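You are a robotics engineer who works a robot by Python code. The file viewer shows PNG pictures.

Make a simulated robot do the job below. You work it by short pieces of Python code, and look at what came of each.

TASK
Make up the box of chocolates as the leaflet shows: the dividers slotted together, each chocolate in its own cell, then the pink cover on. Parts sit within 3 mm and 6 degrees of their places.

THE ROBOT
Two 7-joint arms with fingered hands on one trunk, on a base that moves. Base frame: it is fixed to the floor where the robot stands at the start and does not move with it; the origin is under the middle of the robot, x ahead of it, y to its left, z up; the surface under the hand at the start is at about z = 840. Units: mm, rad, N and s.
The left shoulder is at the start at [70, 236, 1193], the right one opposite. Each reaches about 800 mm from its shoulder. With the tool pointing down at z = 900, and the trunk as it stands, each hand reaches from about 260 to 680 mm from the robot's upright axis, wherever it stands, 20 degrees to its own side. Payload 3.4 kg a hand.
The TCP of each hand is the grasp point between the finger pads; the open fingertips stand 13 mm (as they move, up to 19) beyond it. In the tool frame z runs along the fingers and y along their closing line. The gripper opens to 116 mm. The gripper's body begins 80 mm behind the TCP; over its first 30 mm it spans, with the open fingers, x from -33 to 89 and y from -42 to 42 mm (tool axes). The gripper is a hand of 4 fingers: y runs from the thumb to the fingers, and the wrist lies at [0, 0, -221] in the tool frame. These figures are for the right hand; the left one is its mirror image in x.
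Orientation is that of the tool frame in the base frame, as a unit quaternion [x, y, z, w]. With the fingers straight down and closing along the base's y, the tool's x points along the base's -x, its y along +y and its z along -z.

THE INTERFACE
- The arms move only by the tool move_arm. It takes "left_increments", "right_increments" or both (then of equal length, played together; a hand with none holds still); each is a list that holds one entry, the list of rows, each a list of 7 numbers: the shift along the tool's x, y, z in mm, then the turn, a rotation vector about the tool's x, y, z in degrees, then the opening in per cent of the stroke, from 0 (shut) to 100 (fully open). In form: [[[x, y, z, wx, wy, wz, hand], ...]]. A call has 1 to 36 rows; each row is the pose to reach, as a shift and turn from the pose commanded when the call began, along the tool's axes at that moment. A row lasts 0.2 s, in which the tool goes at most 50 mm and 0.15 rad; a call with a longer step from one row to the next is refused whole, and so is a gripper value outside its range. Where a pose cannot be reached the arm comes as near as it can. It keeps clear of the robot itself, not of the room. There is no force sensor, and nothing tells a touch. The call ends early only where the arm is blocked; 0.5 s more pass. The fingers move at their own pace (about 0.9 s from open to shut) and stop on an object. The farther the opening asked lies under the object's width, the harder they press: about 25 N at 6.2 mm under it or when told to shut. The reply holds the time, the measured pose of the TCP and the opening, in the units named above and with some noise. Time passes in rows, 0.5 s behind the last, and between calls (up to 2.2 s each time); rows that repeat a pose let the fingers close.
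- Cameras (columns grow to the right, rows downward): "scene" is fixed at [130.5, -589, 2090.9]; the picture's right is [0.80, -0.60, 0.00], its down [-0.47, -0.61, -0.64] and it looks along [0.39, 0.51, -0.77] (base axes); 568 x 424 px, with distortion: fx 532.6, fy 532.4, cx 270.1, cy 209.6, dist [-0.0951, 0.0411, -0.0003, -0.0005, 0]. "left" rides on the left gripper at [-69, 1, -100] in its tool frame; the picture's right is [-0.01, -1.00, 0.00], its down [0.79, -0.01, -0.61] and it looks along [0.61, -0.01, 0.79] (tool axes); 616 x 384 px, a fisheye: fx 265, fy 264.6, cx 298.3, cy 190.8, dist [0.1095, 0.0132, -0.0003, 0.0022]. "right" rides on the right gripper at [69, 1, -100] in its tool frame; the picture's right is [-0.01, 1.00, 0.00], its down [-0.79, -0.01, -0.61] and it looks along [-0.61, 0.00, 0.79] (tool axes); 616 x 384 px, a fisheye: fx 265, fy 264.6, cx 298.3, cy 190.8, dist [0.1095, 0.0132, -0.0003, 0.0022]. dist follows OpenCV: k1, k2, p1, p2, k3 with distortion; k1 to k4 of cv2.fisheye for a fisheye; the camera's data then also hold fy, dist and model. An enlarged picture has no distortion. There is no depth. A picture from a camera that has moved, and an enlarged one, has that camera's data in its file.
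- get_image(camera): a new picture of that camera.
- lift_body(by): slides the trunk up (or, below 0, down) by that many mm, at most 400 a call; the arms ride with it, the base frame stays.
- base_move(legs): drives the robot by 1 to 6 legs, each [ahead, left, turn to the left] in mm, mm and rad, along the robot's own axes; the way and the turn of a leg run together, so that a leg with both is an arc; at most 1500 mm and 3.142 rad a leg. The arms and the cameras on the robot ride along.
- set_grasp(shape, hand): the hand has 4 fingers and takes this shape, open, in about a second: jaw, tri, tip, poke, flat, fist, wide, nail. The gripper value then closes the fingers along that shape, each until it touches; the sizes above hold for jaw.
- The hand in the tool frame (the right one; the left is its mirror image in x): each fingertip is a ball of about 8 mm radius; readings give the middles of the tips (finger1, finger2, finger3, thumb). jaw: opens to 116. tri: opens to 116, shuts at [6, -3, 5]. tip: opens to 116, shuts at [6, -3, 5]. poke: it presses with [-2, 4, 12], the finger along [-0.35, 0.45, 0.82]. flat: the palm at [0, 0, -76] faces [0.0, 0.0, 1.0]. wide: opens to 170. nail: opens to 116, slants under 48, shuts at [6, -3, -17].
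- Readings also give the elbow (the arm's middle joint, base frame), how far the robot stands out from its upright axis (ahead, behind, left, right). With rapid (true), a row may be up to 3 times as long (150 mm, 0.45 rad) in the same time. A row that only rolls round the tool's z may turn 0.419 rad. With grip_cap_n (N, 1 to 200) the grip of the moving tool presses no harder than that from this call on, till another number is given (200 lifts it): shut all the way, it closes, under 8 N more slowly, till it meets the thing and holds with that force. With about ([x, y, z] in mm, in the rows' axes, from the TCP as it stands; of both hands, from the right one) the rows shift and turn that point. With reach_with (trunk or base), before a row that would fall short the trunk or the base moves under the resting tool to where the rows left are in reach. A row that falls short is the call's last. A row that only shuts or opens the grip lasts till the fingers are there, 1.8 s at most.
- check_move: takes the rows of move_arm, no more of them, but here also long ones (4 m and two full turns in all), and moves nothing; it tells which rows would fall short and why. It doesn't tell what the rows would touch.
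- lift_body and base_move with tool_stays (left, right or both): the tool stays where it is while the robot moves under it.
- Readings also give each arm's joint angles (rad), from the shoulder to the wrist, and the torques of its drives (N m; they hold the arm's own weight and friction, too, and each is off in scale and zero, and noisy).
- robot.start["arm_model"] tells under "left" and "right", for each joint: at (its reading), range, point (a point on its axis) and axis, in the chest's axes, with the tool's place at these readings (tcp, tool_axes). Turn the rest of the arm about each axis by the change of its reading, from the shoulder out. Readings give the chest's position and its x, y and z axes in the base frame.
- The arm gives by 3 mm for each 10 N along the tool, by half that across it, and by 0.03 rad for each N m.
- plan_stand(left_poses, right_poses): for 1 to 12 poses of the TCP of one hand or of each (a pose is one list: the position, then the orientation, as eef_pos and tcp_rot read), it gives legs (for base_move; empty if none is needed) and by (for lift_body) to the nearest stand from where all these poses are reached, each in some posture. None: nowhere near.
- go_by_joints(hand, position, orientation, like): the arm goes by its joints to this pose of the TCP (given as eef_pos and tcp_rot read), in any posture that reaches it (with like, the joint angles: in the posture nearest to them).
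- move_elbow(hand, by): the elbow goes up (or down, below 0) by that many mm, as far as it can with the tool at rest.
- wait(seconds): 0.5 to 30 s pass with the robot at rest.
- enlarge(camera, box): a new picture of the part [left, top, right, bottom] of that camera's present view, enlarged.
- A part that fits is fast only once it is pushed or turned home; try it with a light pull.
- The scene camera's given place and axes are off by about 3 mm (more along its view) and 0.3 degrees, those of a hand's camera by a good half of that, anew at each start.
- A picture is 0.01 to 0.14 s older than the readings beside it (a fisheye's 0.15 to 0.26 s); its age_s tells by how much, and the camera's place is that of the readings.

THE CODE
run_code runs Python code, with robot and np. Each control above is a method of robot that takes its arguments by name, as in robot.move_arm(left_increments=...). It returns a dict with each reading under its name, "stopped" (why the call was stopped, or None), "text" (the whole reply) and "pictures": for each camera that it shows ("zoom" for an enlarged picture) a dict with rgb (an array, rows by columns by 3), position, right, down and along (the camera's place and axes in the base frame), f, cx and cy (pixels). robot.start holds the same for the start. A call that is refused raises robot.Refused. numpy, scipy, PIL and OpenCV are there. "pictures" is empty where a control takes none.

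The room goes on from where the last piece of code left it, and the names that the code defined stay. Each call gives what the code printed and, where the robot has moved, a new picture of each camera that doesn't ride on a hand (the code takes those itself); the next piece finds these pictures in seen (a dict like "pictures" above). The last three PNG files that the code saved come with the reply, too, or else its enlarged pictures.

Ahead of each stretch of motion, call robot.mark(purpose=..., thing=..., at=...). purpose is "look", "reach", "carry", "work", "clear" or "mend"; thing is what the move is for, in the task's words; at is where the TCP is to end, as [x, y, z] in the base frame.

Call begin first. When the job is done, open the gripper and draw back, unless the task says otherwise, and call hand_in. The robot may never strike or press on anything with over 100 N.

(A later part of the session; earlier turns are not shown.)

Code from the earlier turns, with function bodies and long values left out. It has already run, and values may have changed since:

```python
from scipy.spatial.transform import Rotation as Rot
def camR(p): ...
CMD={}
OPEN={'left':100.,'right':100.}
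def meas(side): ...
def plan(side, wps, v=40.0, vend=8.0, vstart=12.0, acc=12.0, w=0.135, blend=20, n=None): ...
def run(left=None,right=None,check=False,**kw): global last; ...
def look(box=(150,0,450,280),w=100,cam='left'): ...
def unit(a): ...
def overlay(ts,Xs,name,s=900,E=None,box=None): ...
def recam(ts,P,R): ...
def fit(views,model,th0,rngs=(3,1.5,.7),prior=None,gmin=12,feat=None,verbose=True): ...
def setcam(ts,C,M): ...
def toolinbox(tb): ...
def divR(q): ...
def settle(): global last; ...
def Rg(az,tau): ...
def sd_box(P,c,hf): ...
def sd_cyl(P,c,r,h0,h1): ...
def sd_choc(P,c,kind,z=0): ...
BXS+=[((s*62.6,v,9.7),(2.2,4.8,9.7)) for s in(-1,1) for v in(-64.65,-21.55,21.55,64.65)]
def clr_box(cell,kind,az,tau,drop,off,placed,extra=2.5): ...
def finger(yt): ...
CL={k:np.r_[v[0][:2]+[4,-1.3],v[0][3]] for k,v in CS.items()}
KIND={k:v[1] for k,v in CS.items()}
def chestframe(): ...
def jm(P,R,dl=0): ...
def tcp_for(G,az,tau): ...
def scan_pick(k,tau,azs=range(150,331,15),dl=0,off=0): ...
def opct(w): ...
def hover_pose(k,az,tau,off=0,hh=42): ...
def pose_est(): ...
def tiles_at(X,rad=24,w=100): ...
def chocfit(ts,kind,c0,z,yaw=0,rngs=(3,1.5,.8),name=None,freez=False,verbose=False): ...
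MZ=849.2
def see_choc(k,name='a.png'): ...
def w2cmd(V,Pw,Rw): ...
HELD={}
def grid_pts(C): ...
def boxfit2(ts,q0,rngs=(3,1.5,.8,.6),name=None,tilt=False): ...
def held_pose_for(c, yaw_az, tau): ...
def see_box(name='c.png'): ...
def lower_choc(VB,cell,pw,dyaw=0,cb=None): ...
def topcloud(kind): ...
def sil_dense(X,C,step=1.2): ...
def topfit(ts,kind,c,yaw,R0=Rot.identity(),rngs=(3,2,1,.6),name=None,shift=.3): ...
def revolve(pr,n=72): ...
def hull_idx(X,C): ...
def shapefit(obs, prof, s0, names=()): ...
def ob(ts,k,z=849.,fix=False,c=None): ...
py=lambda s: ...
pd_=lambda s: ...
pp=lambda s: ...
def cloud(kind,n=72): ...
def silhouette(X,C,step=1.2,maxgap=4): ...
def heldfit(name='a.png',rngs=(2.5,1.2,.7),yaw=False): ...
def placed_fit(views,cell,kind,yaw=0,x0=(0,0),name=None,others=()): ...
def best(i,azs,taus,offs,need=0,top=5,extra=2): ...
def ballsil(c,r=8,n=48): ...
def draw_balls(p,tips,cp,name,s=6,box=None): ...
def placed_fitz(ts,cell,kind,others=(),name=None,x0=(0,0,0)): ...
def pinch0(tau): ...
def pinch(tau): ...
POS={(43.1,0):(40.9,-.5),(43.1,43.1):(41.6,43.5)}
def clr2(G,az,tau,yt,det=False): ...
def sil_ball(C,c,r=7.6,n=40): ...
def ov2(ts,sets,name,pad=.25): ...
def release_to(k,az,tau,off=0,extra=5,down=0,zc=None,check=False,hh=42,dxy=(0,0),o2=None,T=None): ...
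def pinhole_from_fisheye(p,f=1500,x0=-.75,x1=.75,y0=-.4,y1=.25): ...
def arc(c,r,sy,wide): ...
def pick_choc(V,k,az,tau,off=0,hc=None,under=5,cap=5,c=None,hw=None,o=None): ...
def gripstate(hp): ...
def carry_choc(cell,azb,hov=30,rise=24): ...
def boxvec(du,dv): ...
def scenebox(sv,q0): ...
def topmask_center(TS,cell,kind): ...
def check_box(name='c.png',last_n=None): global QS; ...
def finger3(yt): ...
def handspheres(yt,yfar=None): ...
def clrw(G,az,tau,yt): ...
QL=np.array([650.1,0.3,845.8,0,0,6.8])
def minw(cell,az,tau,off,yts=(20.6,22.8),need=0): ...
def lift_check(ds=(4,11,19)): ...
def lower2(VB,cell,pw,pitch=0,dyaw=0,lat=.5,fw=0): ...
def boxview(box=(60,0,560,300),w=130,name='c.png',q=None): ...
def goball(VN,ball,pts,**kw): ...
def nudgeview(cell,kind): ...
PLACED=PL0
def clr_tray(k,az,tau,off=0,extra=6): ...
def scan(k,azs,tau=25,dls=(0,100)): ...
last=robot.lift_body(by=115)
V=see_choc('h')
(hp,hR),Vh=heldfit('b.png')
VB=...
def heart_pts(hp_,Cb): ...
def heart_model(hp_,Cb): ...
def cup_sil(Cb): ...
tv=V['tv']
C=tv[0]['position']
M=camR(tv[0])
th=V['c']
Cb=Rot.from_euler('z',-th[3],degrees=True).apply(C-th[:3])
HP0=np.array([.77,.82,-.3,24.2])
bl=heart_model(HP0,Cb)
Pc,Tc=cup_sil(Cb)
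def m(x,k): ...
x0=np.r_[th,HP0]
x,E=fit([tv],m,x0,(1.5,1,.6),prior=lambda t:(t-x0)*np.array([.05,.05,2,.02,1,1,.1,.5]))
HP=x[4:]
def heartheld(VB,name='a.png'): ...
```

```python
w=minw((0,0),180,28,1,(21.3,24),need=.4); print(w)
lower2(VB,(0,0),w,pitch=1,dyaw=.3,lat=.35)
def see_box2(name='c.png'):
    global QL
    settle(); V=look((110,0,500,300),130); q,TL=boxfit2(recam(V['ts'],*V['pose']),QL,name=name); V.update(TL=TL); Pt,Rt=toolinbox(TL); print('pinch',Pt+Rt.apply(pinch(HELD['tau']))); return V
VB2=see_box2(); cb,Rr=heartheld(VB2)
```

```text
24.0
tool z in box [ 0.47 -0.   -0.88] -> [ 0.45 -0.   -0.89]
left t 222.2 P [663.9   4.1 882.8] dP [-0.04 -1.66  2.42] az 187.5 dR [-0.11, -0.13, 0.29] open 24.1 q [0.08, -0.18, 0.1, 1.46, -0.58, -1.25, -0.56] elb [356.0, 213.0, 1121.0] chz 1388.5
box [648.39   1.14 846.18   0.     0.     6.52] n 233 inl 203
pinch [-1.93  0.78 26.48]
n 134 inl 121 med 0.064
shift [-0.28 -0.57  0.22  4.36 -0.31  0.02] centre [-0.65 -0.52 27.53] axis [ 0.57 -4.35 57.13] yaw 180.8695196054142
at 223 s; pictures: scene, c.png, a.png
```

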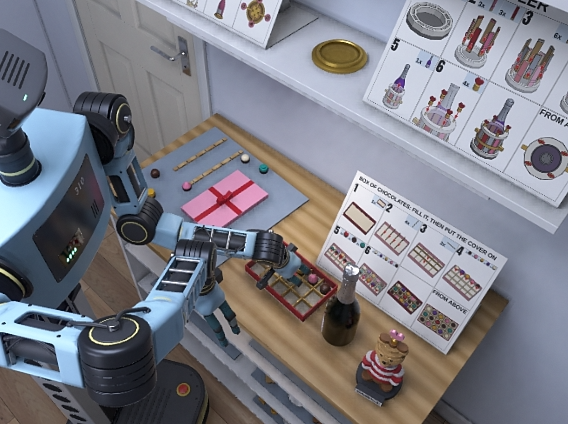

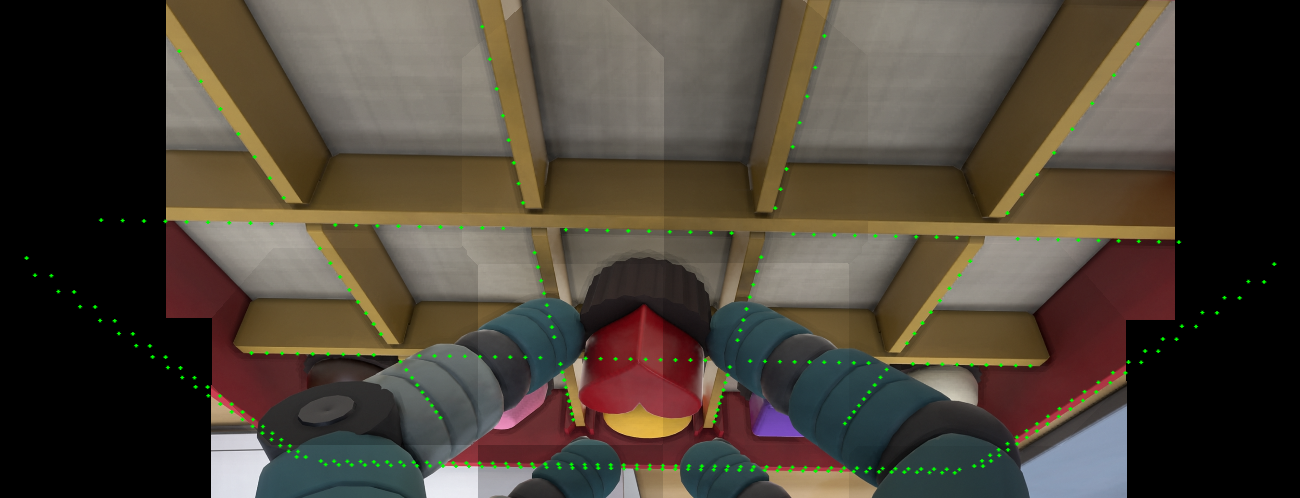

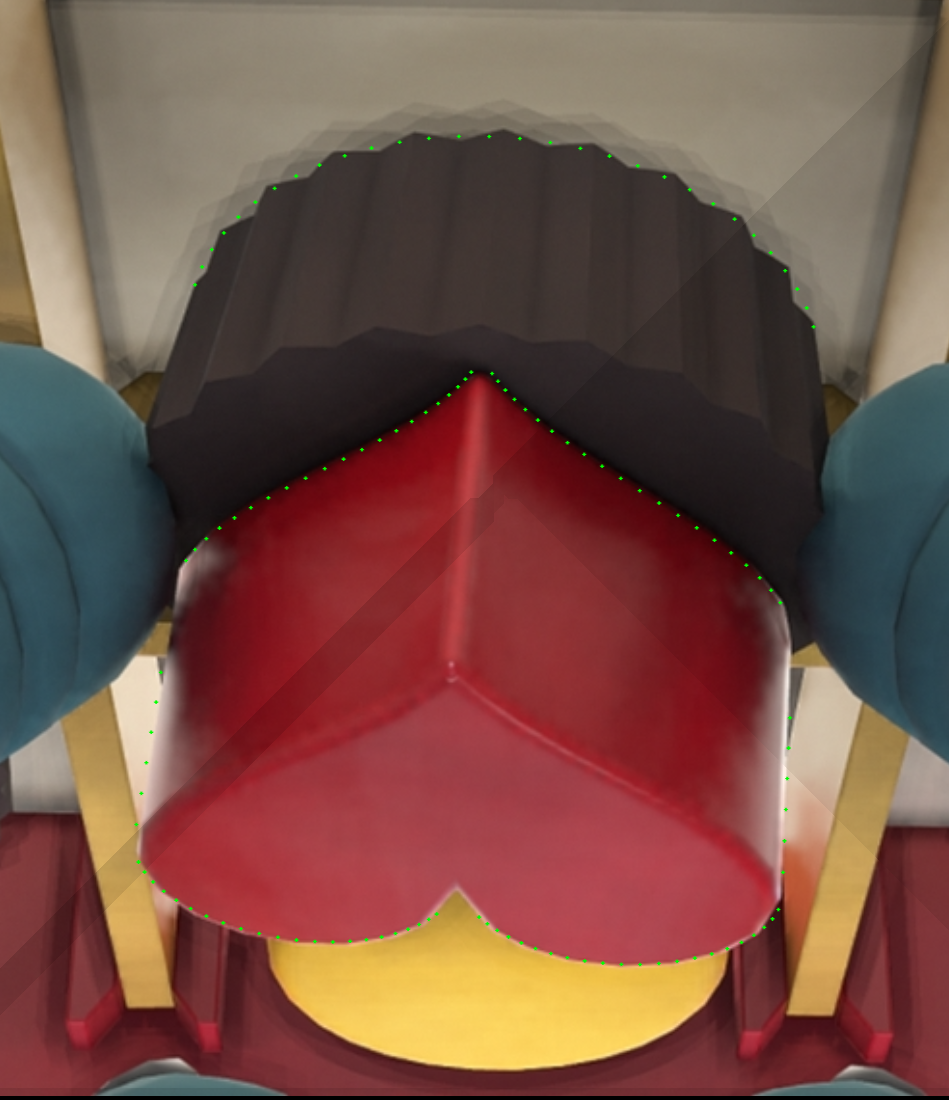

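```python
def see_choc(k,name='a.png'):
    P1=meas('left')[0]; settle(); P2,R=meas('left'); V=tiles_at([*CL[k][:2],MZ],rad=27); V['pose']=((P1+P2)/2,R); tv=recam(V['ts'],*V['pose']); out=[]
    for d in[(0,0),(3,0),(-3,0),(0,3),(0,-3),(5,5),(-5,5),(5,-5),(-5,-5)]:
        th,ni,n=chocfit(tv,KIND[k],CL[k][:2]+d,MZ+.6,CL[k][2],rngs=(3,2,1,.7)); out.append((ni/n,th))
        if ni/n>.93: break
    th=max(out,key=lambda t:t[0])[1]
    thz,ni,n=chocfit(tv,KIND[k],th[:2],MZ+.6,th[3],rngs=(1.5,1,.7),freez=True,name=name)
    print(k,'fit',th,'free z',thz,ni,n,'expected',CL[k]); V['c']=thz; V['tv']=tv; V['ok']=ni/n>.85 and abs(thz[2]-MZ-.6)<2.2; return V
scan('b_r2',(185,195,205),dls=(0,))
release_to('b_r2',195,25,off=1,extra=4.5,down=-3.3,hh=44,o2=opct(38))
PLACED.append(((0,0),'heart',180))
TS=check_box()
V=see_choc('b_r2')
```

```text
b_r2 185 25 clr 9.0 (0, (0.49, -0.5, 355), (0.32, -0.69, 315))
b_r2 195 25 clr 10.9 (0, (0.51, -0.28, 359), (0.34, -0.47, 320))
b_r2 205 25 clr 7.7 (0, (0.53, -0.09, 364), (0.37, -0.35, 326))
left t 226.5 P [582.  204.4 902.5] dP [-0.   -1.28 -0.47] az 194.8 dR [0.04, -0.27, -0.17] open 37.5 q [-0.61, -0.15, 0.2, 2.14, -0.37, -1.24, -0.6] elb [250.0, 361.0, 1150.0] chz 1387.2
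scene box [647.44  -0.09 841.64  -0.07   0.14   6.81] 372 400
yellow [43.  0.] off [-2.22  0.93] |2.4|  58 58
cube [43. 43.] off [-1.51  0.38] |1.6| yaw 0.1 63 92
pink [ 43. -43.] off [-0.08 -0.23] |0.2|  57 60
dome [43. 86.] off [0.28 0.18] |0.3|  58 58
dome [ 43. -86.] off [ 1.49 -0.82] |1.7|  62 62
heart [0 0] off [1.81 2.62] |3.2| yaw 184.1 91 101
b_r2 fit [562.51 202.5  849.8    0.4 ] free z [563.22 202.72 848.95   0.4 ] 82 82 expected [565.26 201.18   0.4 ]
at 227 s; pictures: scene, c.png, a.png
```

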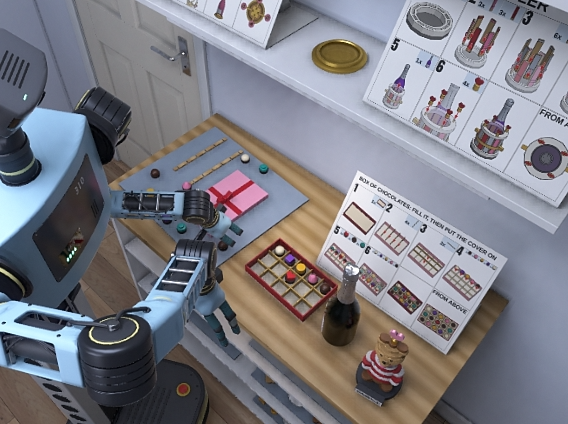

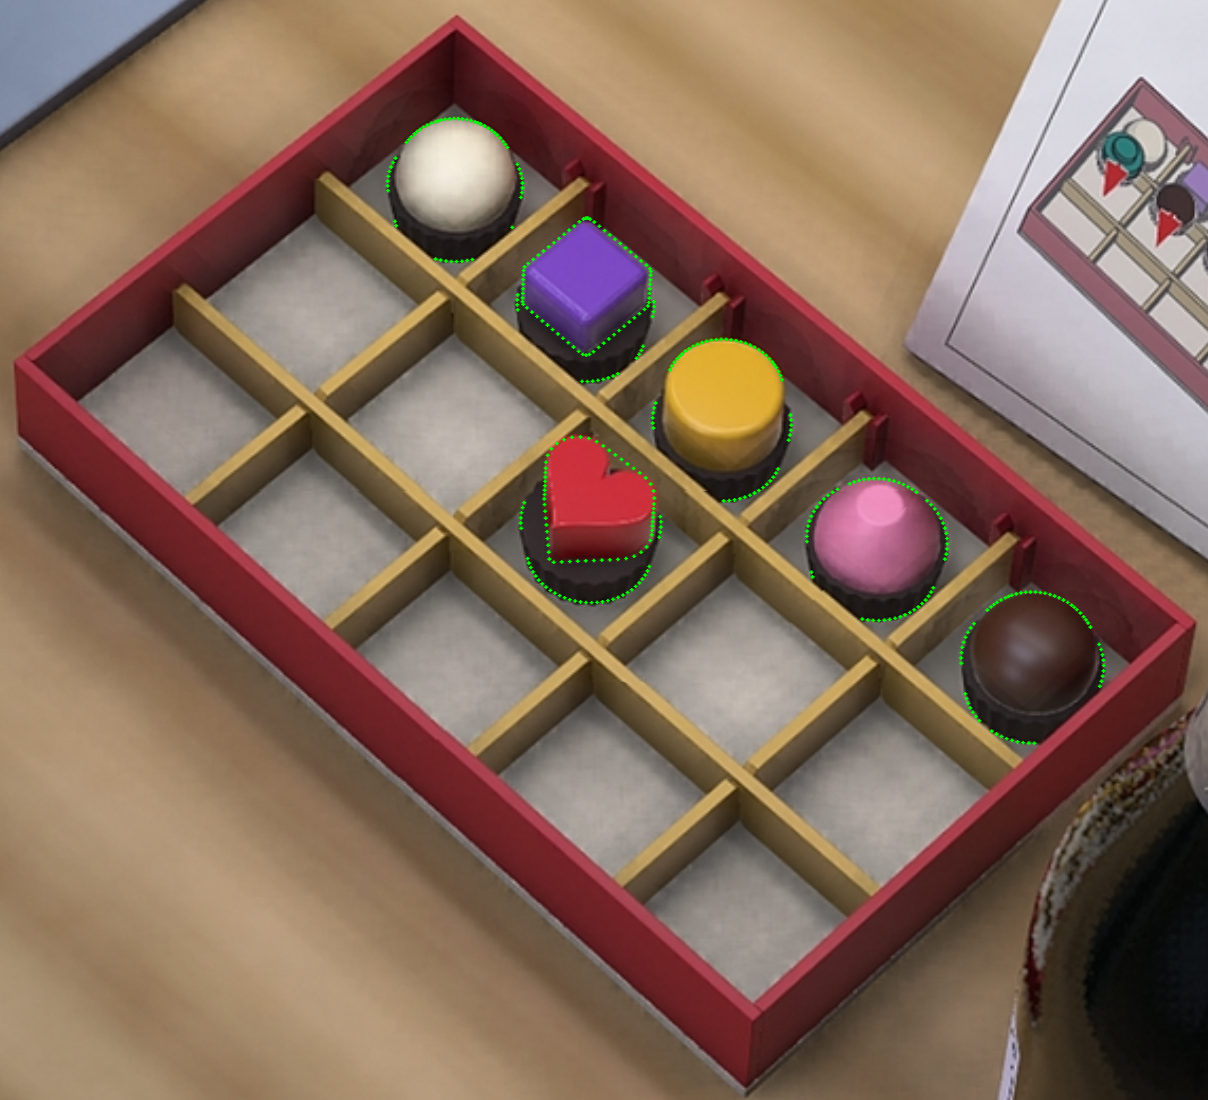

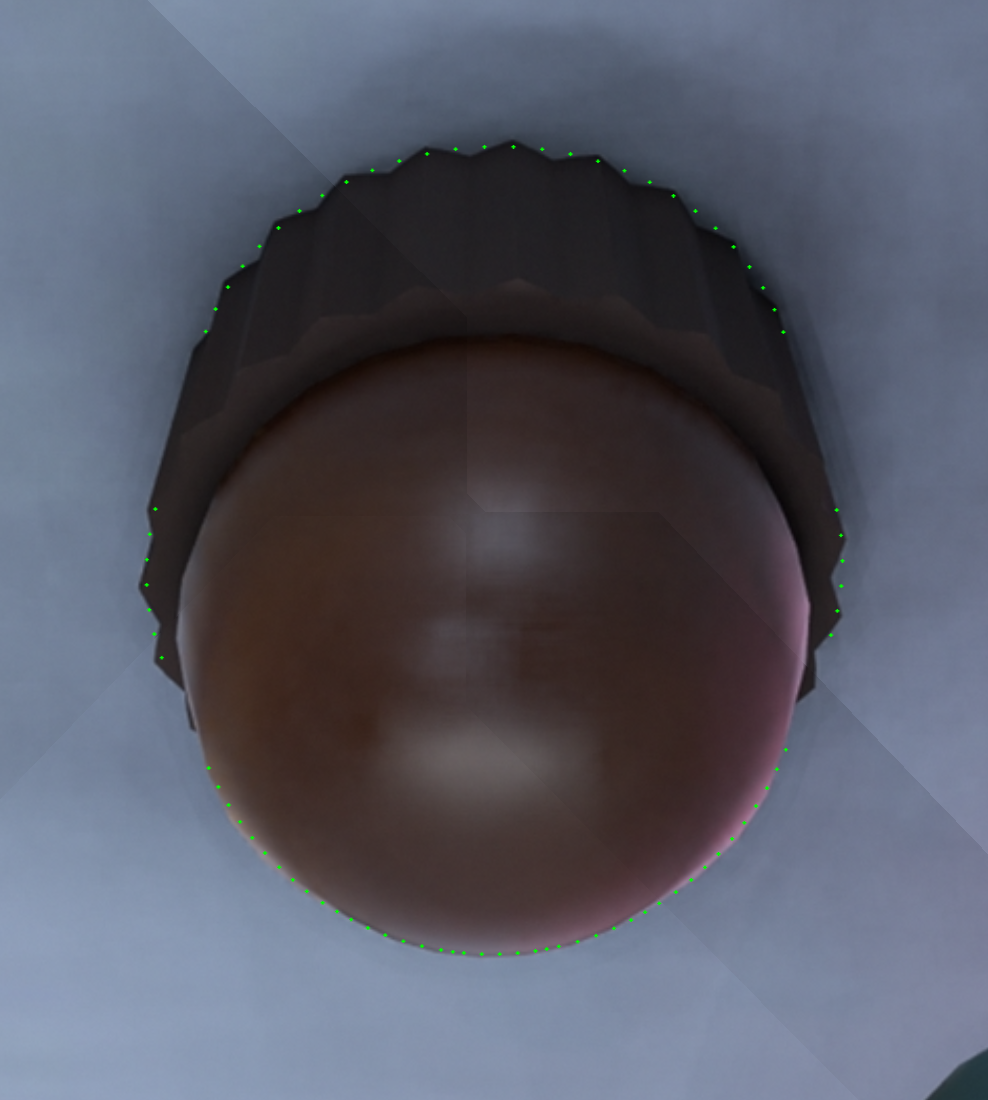

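```python
def take(V,k,az,cell,azb,tau=25,off=1.2,hov=30,**kw):
    global VB
    assert V['ok']
    pick_choc(V,k,az,tau,off=off,**{**dict(under=4.5,cap=5),**kw})
    (hp,hR),Vh=heldfit('b.png'); gripstate(hp); HELD['p']=hp
    if lift_check():
        carry_choc(cell,azb,hov=hov,rise=14); VB=see_box(); return True
take(V,'b_r2',195,(0,43.1),135,off=1.5)
```

```text
left t 229.1 P [579.9 205.7 869.5] dP [ 0.49 -2.55  0.95] az 195.4 dR [-0.42, -0.03, 0.04] open 27.9 q [-0.6, -0.15, 0.21, 2.02, -0.37, -1.15, -0.56] elb [252.0, 358.0, 1148.0] chz 1387.2
[[-19.3, 21.1, 4.1], [19.0, 15.9, 3.2], [20.0, -15.6, 4.2], [-17.9, -21.7, 3.2]]
n 91 inl 75 med 0.102
in-hand shift [-0.82  0.22  2.01  0.    0.  ] with pitch free [-0.82  0.22  2.03 -0.34  0.  ]
chord 1.6 side -0.2 hc 11.6 near 21.4 far 15.75
left t 230.3 P [579.6 205.2 886.7] dP [ 0.19 -3.05 -0.85] az 195.5 dR [-0.32, -0.13, 0.17] open 24.6 q [-0.61, -0.15, 0.2, 2.09, -0.36, -1.2, -0.58] elb [248.0, 362.0, 1150.0] chz 1387.2
n 91 inl 85 med 0.063
in-hand shift [-0.06  0.36 -1.31  0.    0.  ] with pitch free [-0.08  0.37 -1.39  1.03  0.  ]
chord 1.0 side -0.6 hc 10.4 near 20.75 far 14.75
left t 233.3 P [660.8  30.5 896. ] dP [ 1.4  -2.65  0.03] az 141.9 dR [-0.04, -0.03, 0.06] open 24.4 q [-0.16, 0.23, -0.01, 1.76, 0.1, -1.17, -1.27] elb [401.0, 334.0, 1122.0] chz 1387.9
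box [649.89   1.1  845.57   0.     0.     6.78] n 291 inl 261
n 91 inl 82 med 0.056
in-hand shift [-0.13  0.07 -0.02  0.    0.  ] with pitch free [-0.15  0.08 -0.07  0.36  0.  ]
chocolate base in box [ 1.52 39.44 30.2 ] axis [-0.02  0.05 57.3 ] pinch [ 1.37 40.52 40.64] [[-19.7, 21.9, 3.6], [18.8, 15.5, 3.9], [19.3, -15.4, 3.0], [-19.0, -20.7, 3.8]]
at 234 s; pictures: scene, b.png, c.png, a.png
```

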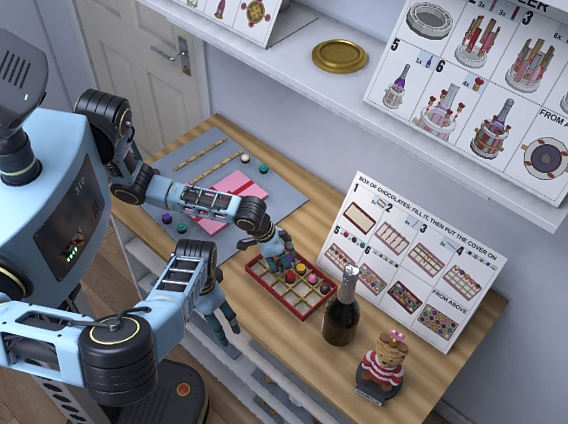

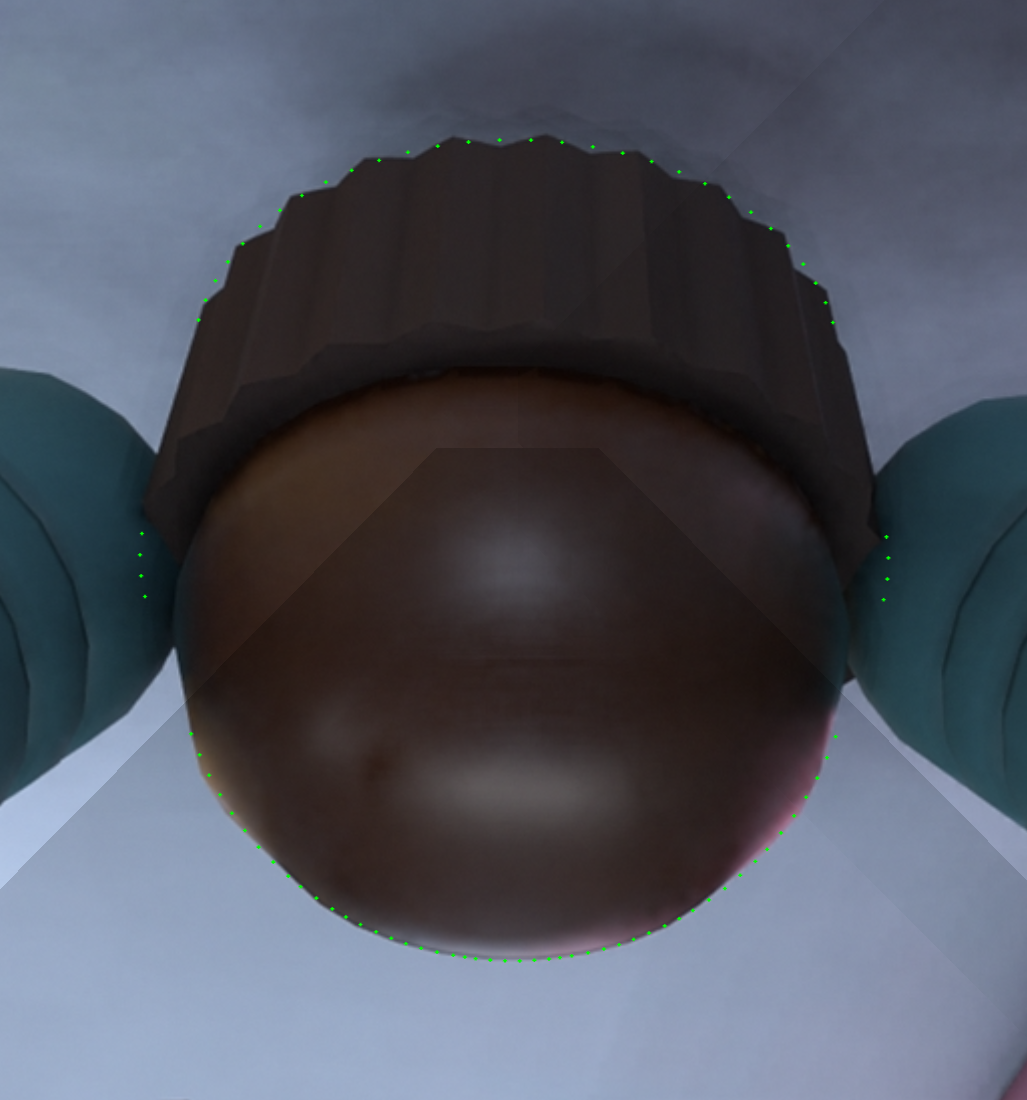

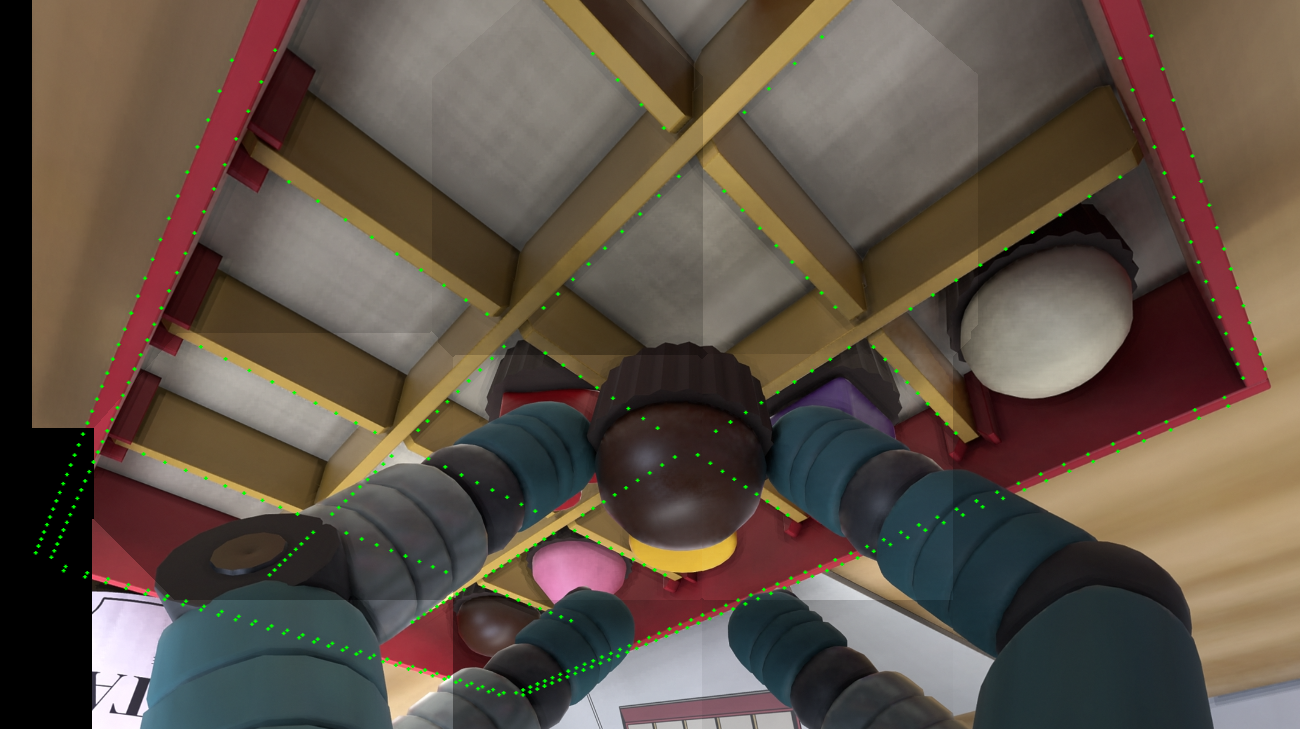

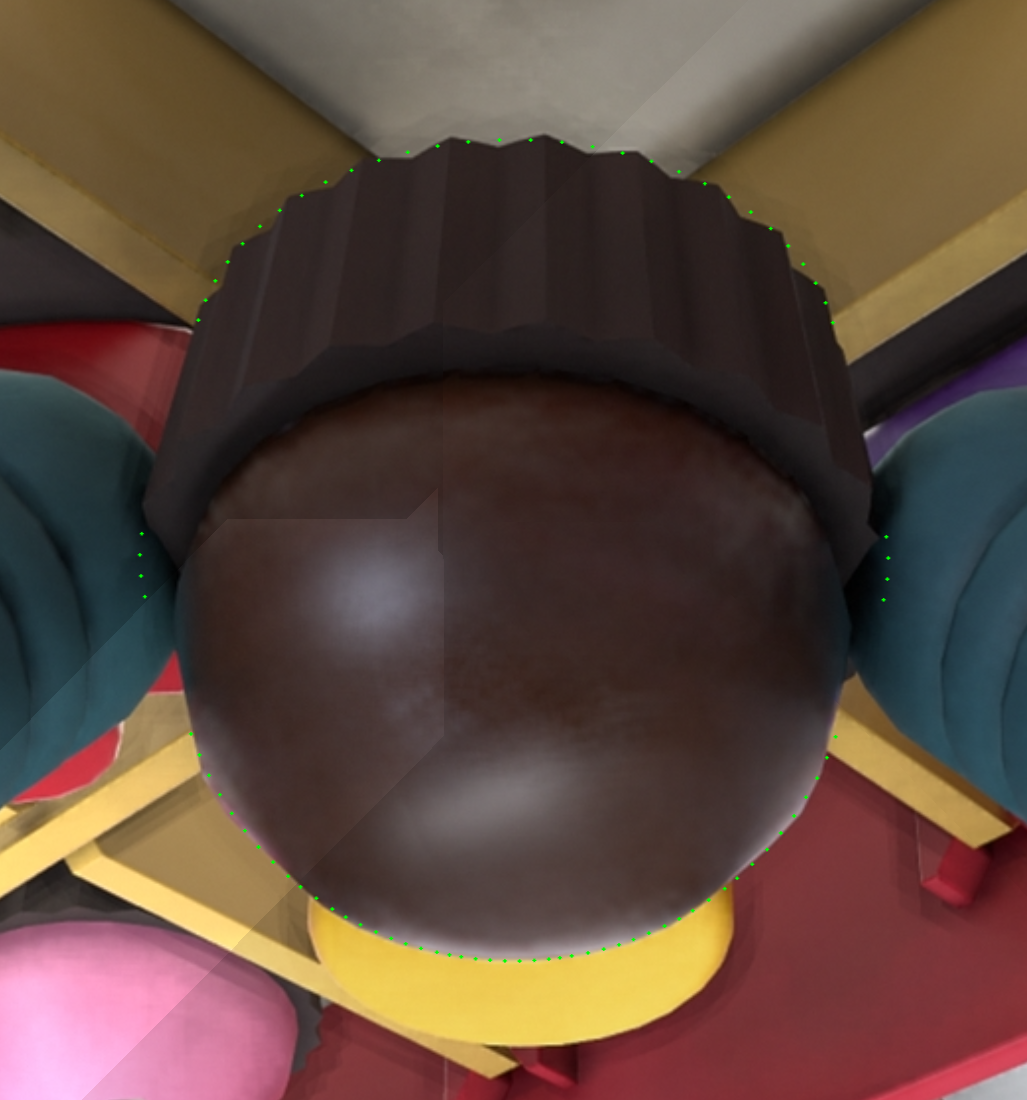

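```python
CMD['left']=(CMD['left'][0]+[.4,-2.2,0],CMD['left'][1])
lower2(VB,(0,43.1),28.0)
VB2=see_box()
def heartplaced(views,x0,name=None):
    x0=np.array(x0,float); S=[]
    for ts in views:
        C=ts[0]['position']; Rz=Rot.from_euler('z',x0[2],degrees=True); c=np.array([x0[0],x0[1],0]); Cb=Rz.inv().apply(C-c)
        X,T=heart_model(HP,Cb)(HP) if abs(np.degrees(np.arctan2(Cb[1],Cb[0])))<15 else (None,None)
        if X is None:
            o,T2,N,t=heart_pts(HP,Cb); f=(unit(Cb[:2]-o)*N).sum(1); a=abs(np.degrees(t)); T3=np.c_[T2,np.zeros(len(o))]; top=(f<-.15)&(a>22); bot=(f>.3)&(a>60)
            X=np.r_[np.c_[o[top],np.full(top.sum(),HP[3])],np.c_[o[bot],np.full(bot.sum(),10.5)]]; T=np.r_[T3[top],T3[bot]]
        Pc,Tc=cup_sil(Cb); X=np.r_[X,Pc]; T=np.r_[T,Tc]; Pw=Rz.apply(X)+c; dd=unit(C-Pw); Q=(Pw[:,None]+dd[:,None]*np.arange(1,70,1.)[None,:,None]).reshape(-1,3); vis=np.ones(len(Q),bool)
        for cc,hf in BXS: vis&=sd_box(Q,np.array(cc),np.array(hf))>.4
        vis=vis.reshape(len(X),-1).all(1); S.append((X[vis],T[vis]))
    def m(x,k): R=Rot.from_euler('z',x[2],degrees=True); M=camR(views[k][0]); return (R.apply(S[k][0])+[x[0],x[1],0]-views[k][0]['position'])@M.T,R.apply(S[k][1])@M.T
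    x,E=fit(views,m,x0,(1.5,1,.6),prior=lambda t:(t-x0)*.02)
    if name: overlay(views[0],[m(x,0)[0]],name,box=(lambda X:(X[:,0].min()-.004,X[:,0].max()+.004,X[:,1].min()-.004,X[:,1].max()+.004))(m(x,0)[0]/m(x,0)[0][:,2:]))
    return x
print(heartplaced([TS],[1.8,2.6,183],'b.png'))
```

```text
tool z in box [ 0.3  -0.3  -0.91] -> [ 0.3  -0.3  -0.91]
left t 235.0 P [657.2  36.7 883.2] dP [-0.45  2.54 -0.13] az 141.9 dR [-0.04, -0.03, 0.06] open 24.3 q [-0.18, 0.23, -0.02, 1.73, 0.1, -1.13, -1.26] elb [398.0, 337.0, 1120.0] chz 1387.9
box [648.32   3.43 845.09   0.     0.     6.75] n 266 inl 239
n 91 inl 76 med 0.084
in-hand shift [-0.08 -0.15  0.45  0.    0.  ] with pitch free [-0.11 -0.15  0.38  0.58  0.  ]
chocolate base in box [ 0.31 43.8  17.48] axis [-0.02  0.05 57.3 ] pinch [-0.18 44.9  28.33] [[-19.7, 21.8, 4.8], [18.5, 18.5, 4.5], [19.3, -17.0, 3.4], [-19.2, -21.9, 5.5]]
n 102 inl 79 med 0.106
[  1.13   2.91 183.84]
at 235 s; pictures: scene, c.png, a.png, b.png
```

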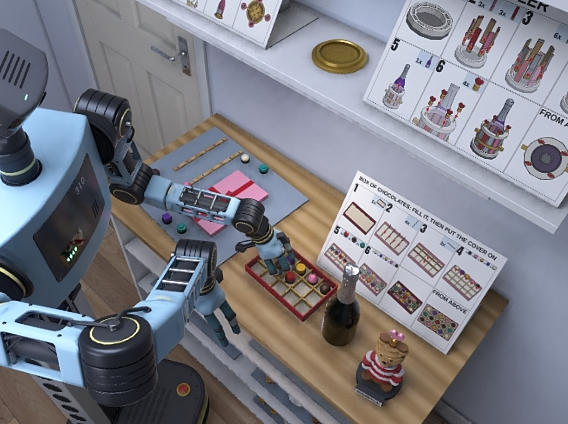

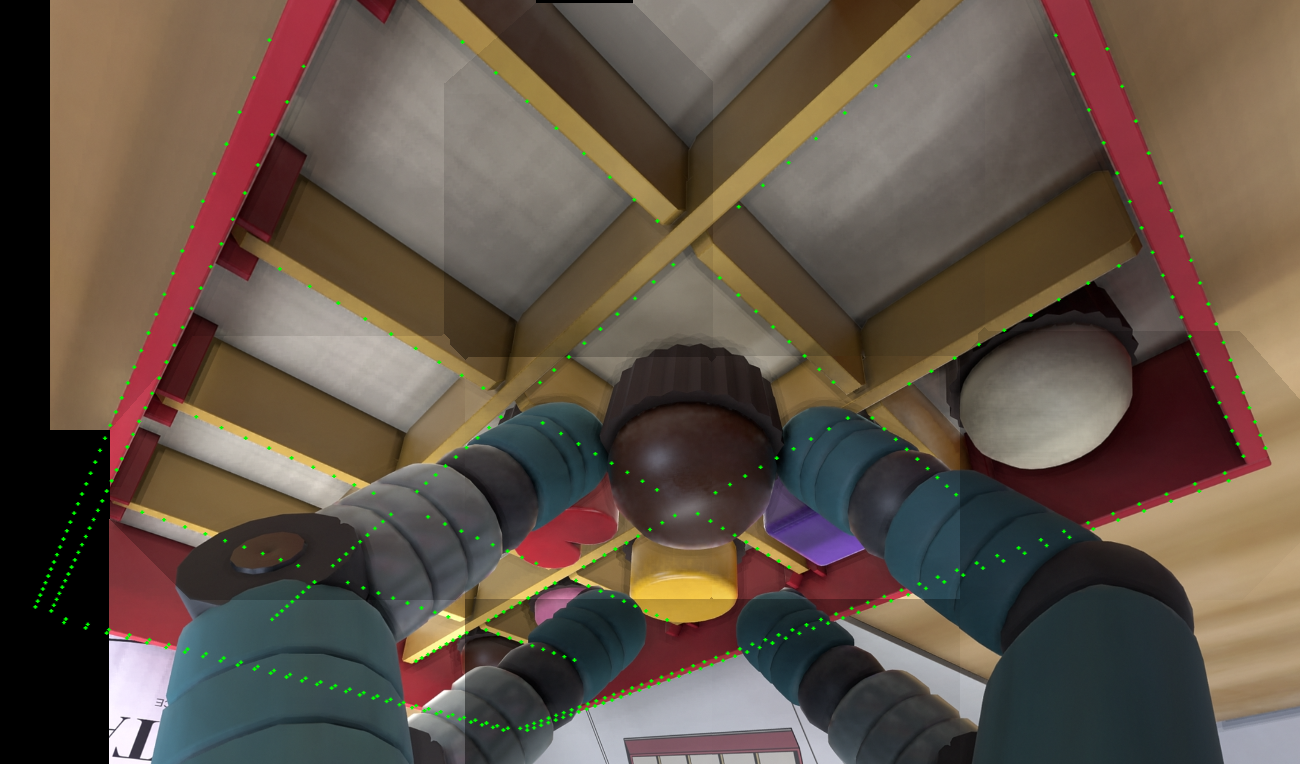

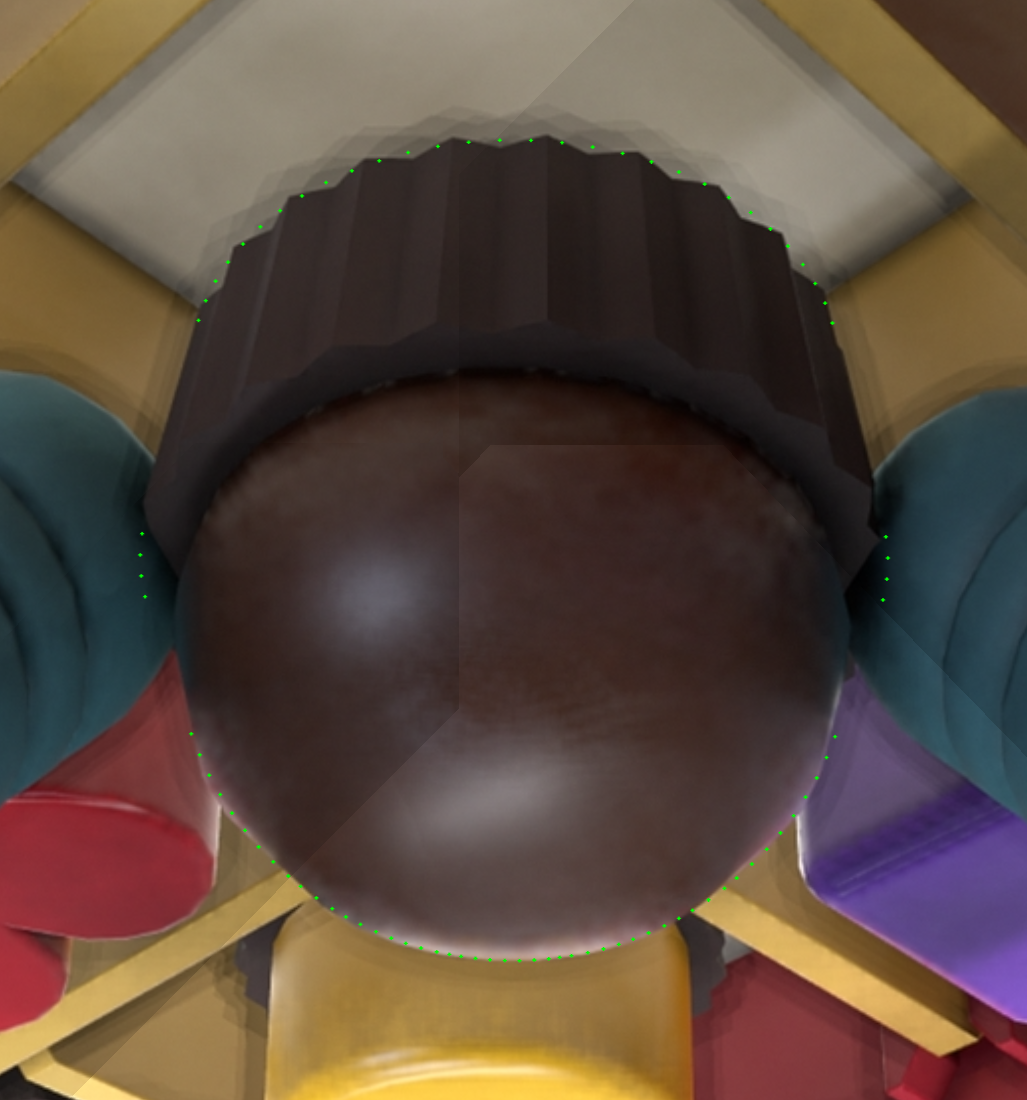

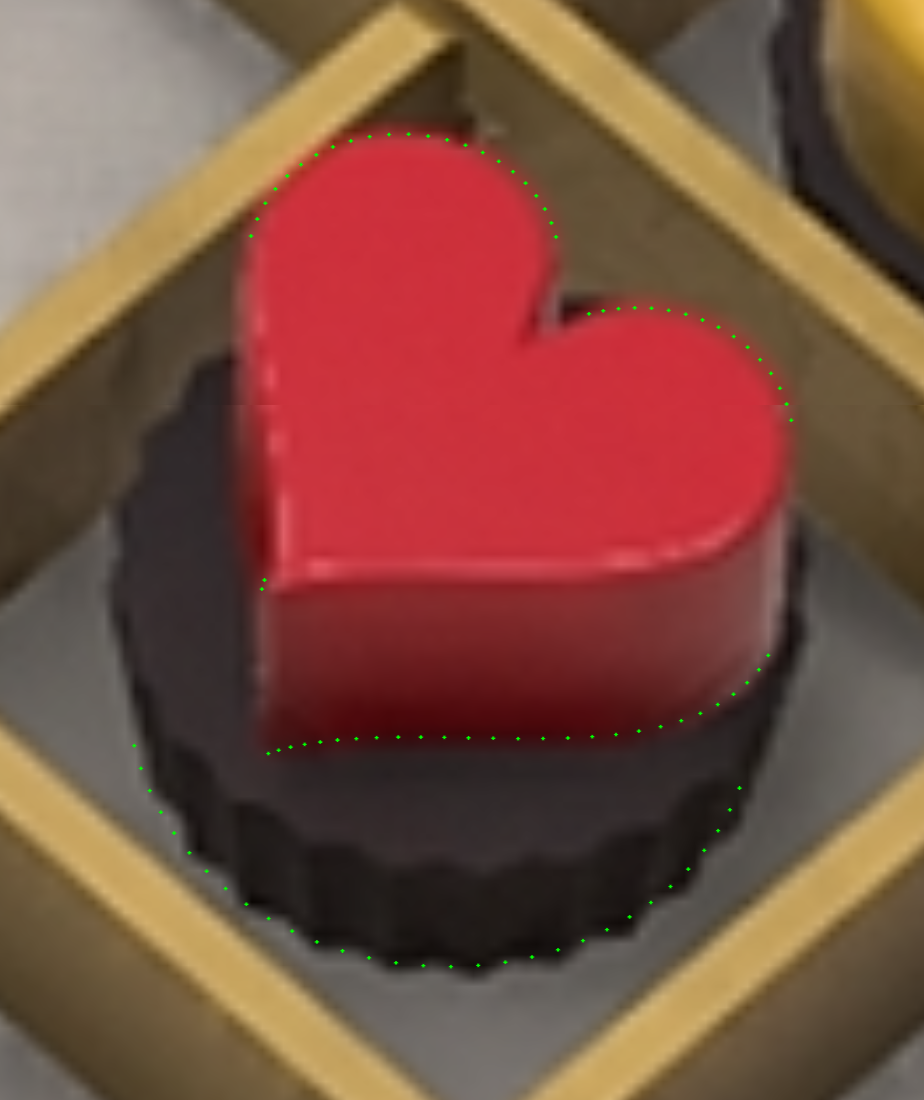

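```python
hx=np.array([1.4,2.8]); o_,T_,N_,t_=heart_pts(HP,None); Rz=Rot.from_euler('z',183.8,degrees=True); ob=Rz.apply(np.c_[o_,0*t_])[:,:2]+hx
dn=np.array([np.cos(np.radians(70)),np.sin(np.radians(70))]); pc=ob[(ob@dn).argmax()]; bc=pc+6.4*dn; print('contact',pc,'ball',bc,'arm',np.cross(pc-hx,-dn))
PLACED.append(((0,43.1),'dome',0)); POS[(0,43.1)]=(0.3,43.8)
Pt,Rt=toolinbox(VB2['TL']); G=Pt+Rt.apply(pinch(25)); y=Rt.apply([0,1,0]); YT=26.7; ball=G-y*YT
b0=bc+3.5*dn; print([clr2((*(b0+y[:2]*YT),w),135,25,YT,True) for w in(40,34,28)])
VB2['cmd']=CMD['left']; o=opct(33); o2=opct(38)
wp=goball(VB2,ball,[ball+[0,0,14],(*(b0+[0,1]),42),(*b0,28.0)]); P,R=CMD['left']
rows=[(P,R,o)]; OPEN['left']=o
rows+=plan('left',[(wp[0][0],R,o),(wp[1][0],R,o2),(wp[2][0],R,o2)],v=16,vstart=6,vend=3,acc=6,blend=5)
robot.mark(purpose='mend',thing='heart chocolate',at=wp[2][0].tolist())
run(rows)
VN=boxview((110,0,500,300)); Pt,Rt=toolinbox(VN['TL']); G=Pt+Rt.apply(pinch(25)); y=Rt.apply([0,1,0]); t=np.array(last['left_fingertips']); ball=G+y*t[3,1]; print('ball',ball,'wanted',b0,t)
print(heartplaced([VN['TL']],[1.4,2.8,183.8],'a.png'), topmask_center(VN['TL'],(0,43.1),'dome')[:3])
```

```text
contact [ 7.25 16.14] ball [ 9.44 22.15] arm -0.9335245848867029
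[(np.float64(13.4), np.float64(11.3)), (np.float64(7.9), np.float64(6.9)), (np.float64(2.9), np.float64(3.8))]
left t 238.2 P [654.5  -3.6 884. ] dP [0.36 1.29 1.01] az 141.9 dR [-0.04, -0.03, 0.06] open 36.5 q [-0.07, 0.19, -0.08, 1.64, 0.04, -1.14, -1.22] elb [408.0, 301.0, 1117.0] chz 1387.9
box [648.96   2.29 846.17   0.     0.     6.73] n 281 inl 262
ball [10.69 25.21 27.94] wanted [10.63 25.44] [[-18.1  27.    5.4]
 [ 19.3  27.2   5.1]
 [ 19.2 -26.4   5.4]
 [-18.5 -26.8   4.9]]
n 80 inl 44 med 0.145
[  1.11   2.29 184.66] (array([-1.04, -0.7 ,  0.  ]), 61, 63)
at 239 s; pictures: scene, c.png, a.png
```

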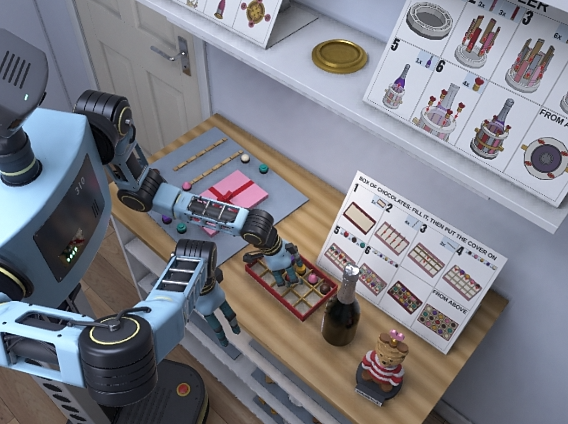

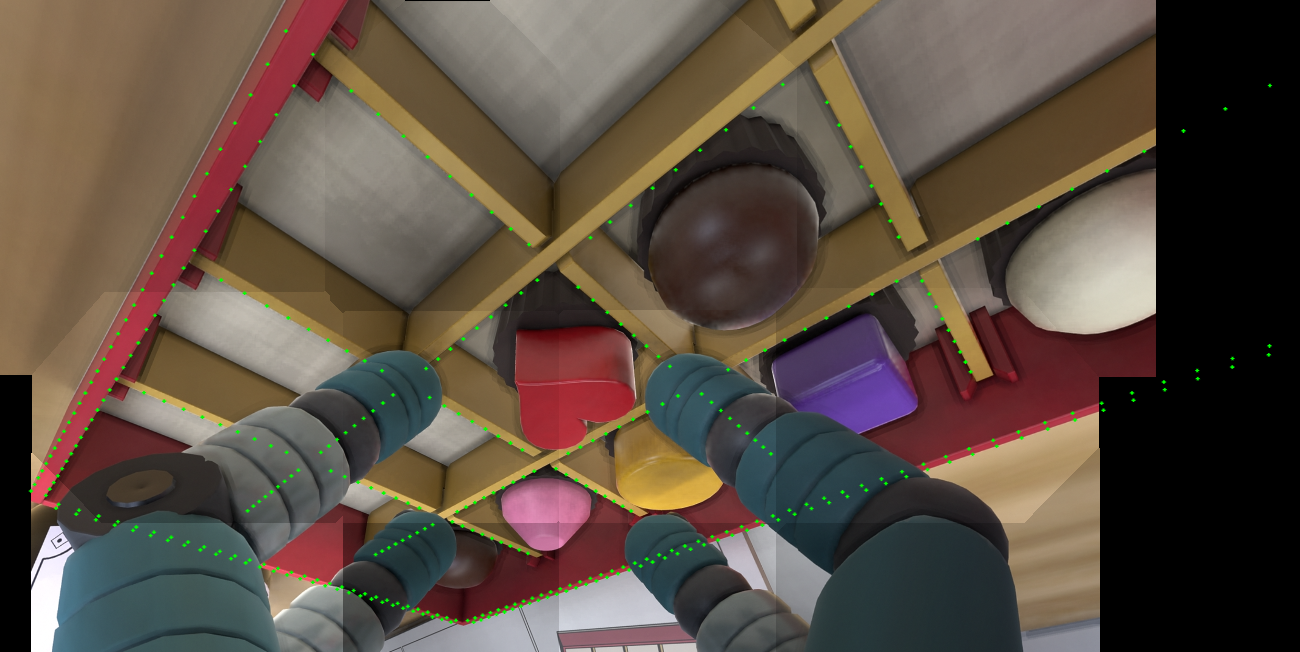

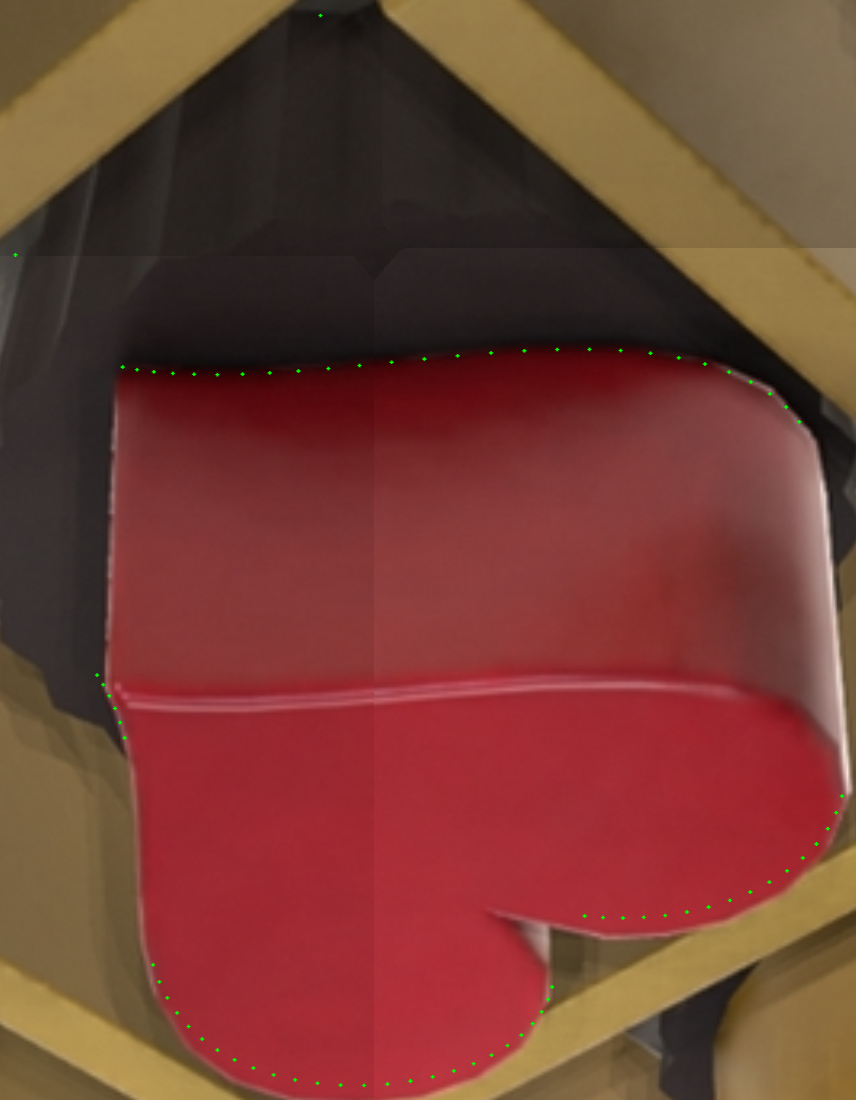

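```python
def heart_sel(C,c,yaw,occl=True):
    Rz=Rot.from_euler('z',yaw,degrees=True); Cb=Rz.inv().apply(C-c); o,T2,N,t=heart_pts(HP,Cb); f=(unit(Cb[:2]-o)*N).sum(1); a=abs(np.degrees(t))
    top=(f<-.15)&(a>22)&(a<150); bot=(f>.3)&(a>60); Pc,Tc=silhouette(cloud('heart'),Cb); k=(Pc[:,2]<1)|((np.hypot(Pc[:,0],Pc[:,1])>15)&(Pc[:,2]<11)); Pc,Tc=Pc[k],Tc[k]
    def build(h):
        o,T2,N,t=heart_pts(h,Cb); T3=np.c_[T2,np.zeros(len(o))]
        return np.r_[np.c_[o[top],np.full(top.sum(),h[3])],np.c_[o[bot],np.full(bot.sum(),10.5)],Pc],np.r_[T3[top],T3[bot],Tc]
    X,T=build(HP); vis=np.ones(len(X),bool)
    if occl:
        Pw=Rz.apply(X)+c; dd=unit(C-Pw); Q=(Pw[:,None]+dd[:,None]*np.arange(1,70,1.)[None,:,None]).reshape(-1,3); vis=np.ones(len(Q),bool)
        for cc,hf in BXS: vis&=sd_box(Q,np.array(cc),np.array(hf))>.4
        vis=vis.reshape(len(X),-1).all(1)
    return lambda h:tuple(a[vis] for a in build(h))
views=[VN['TL'],TS,tv]; HP=np.array([.81,.84,-.5,23.8]); x0=np.r_[1.4,2.6,184,547.03,429.14,850.54,139.1,HP]
B_=[heart_sel(views[0][0]['position'],np.array([1.4,2.6,0]),184),heart_sel(TS[0]['position'],np.array([1.4,2.6,0]),184),heart_sel(tv[0]['position'],x0[3:6],139.1,False)]
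def m(x,k):
    X,T=B_[k](x[7:]); c,yaw=([x[0],x[1],0],x[2]) if k<2 else (x[3:6],x[6]); R=Rot.from_euler('z',yaw,degrees=True); M=camR(views[k][0]); return (R.apply(X)+c-views[k][0]['position'])@M.T,R.apply(T)@M.T
x,E=fit(views,m,x0,(1.2,.8,.6),prior=lambda t:(t-x0)*.02); print(x); HP=x[7:]; overlay(views[0],[m(x,0)[0]],'a.png')
def heartplaced(views,x0,name=None):
    x0=np.array(x0,float); B_=[heart_sel(v[0]['position'],np.array([x0[0],x0[1],0]),x0[2])(HP) for v in views]
    def m(x,k): R=Rot.from_euler('z',x[2],degrees=True); M=camR(views[k][0]); return (R.apply(B_[k][0])+[x[0],x[1],0]-views[k][0]['position'])@M.T,R.apply(B_[k][1])@M.T
    x,E=fit(views,m,x0,(1.8,1,.6),prior=lambda t:(t-x0)*.02)
    if name: X=m(x,0)[0]; Y=X/X[:,2:]; pad=np.ptp(Y[:,0])*.15; overlay(views[0],[X],name,box=(Y[:,0].min()-pad,Y[:,0].max()+pad,Y[:,1].min()-pad,Y[:,1].max()+pad))
    return x
print(heartplaced([VN['TL']],x[:3]),heartplaced([TS],x[:3],'b.png')); hx=x[:3]
```

```text
n 323 inl 296 med 0.061
[  1.47   2.65 183.8  547.38 428.89 849.89 139.18   0.8    0.83  -0.34  24.07]
n 82 inl 78 med 0.037
n 113 inl 103 med 0.071
[  1.45   2.66 183.54] [  1.5    2.61 184.15]
at 239 s; pictures: a.png, b.png
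```

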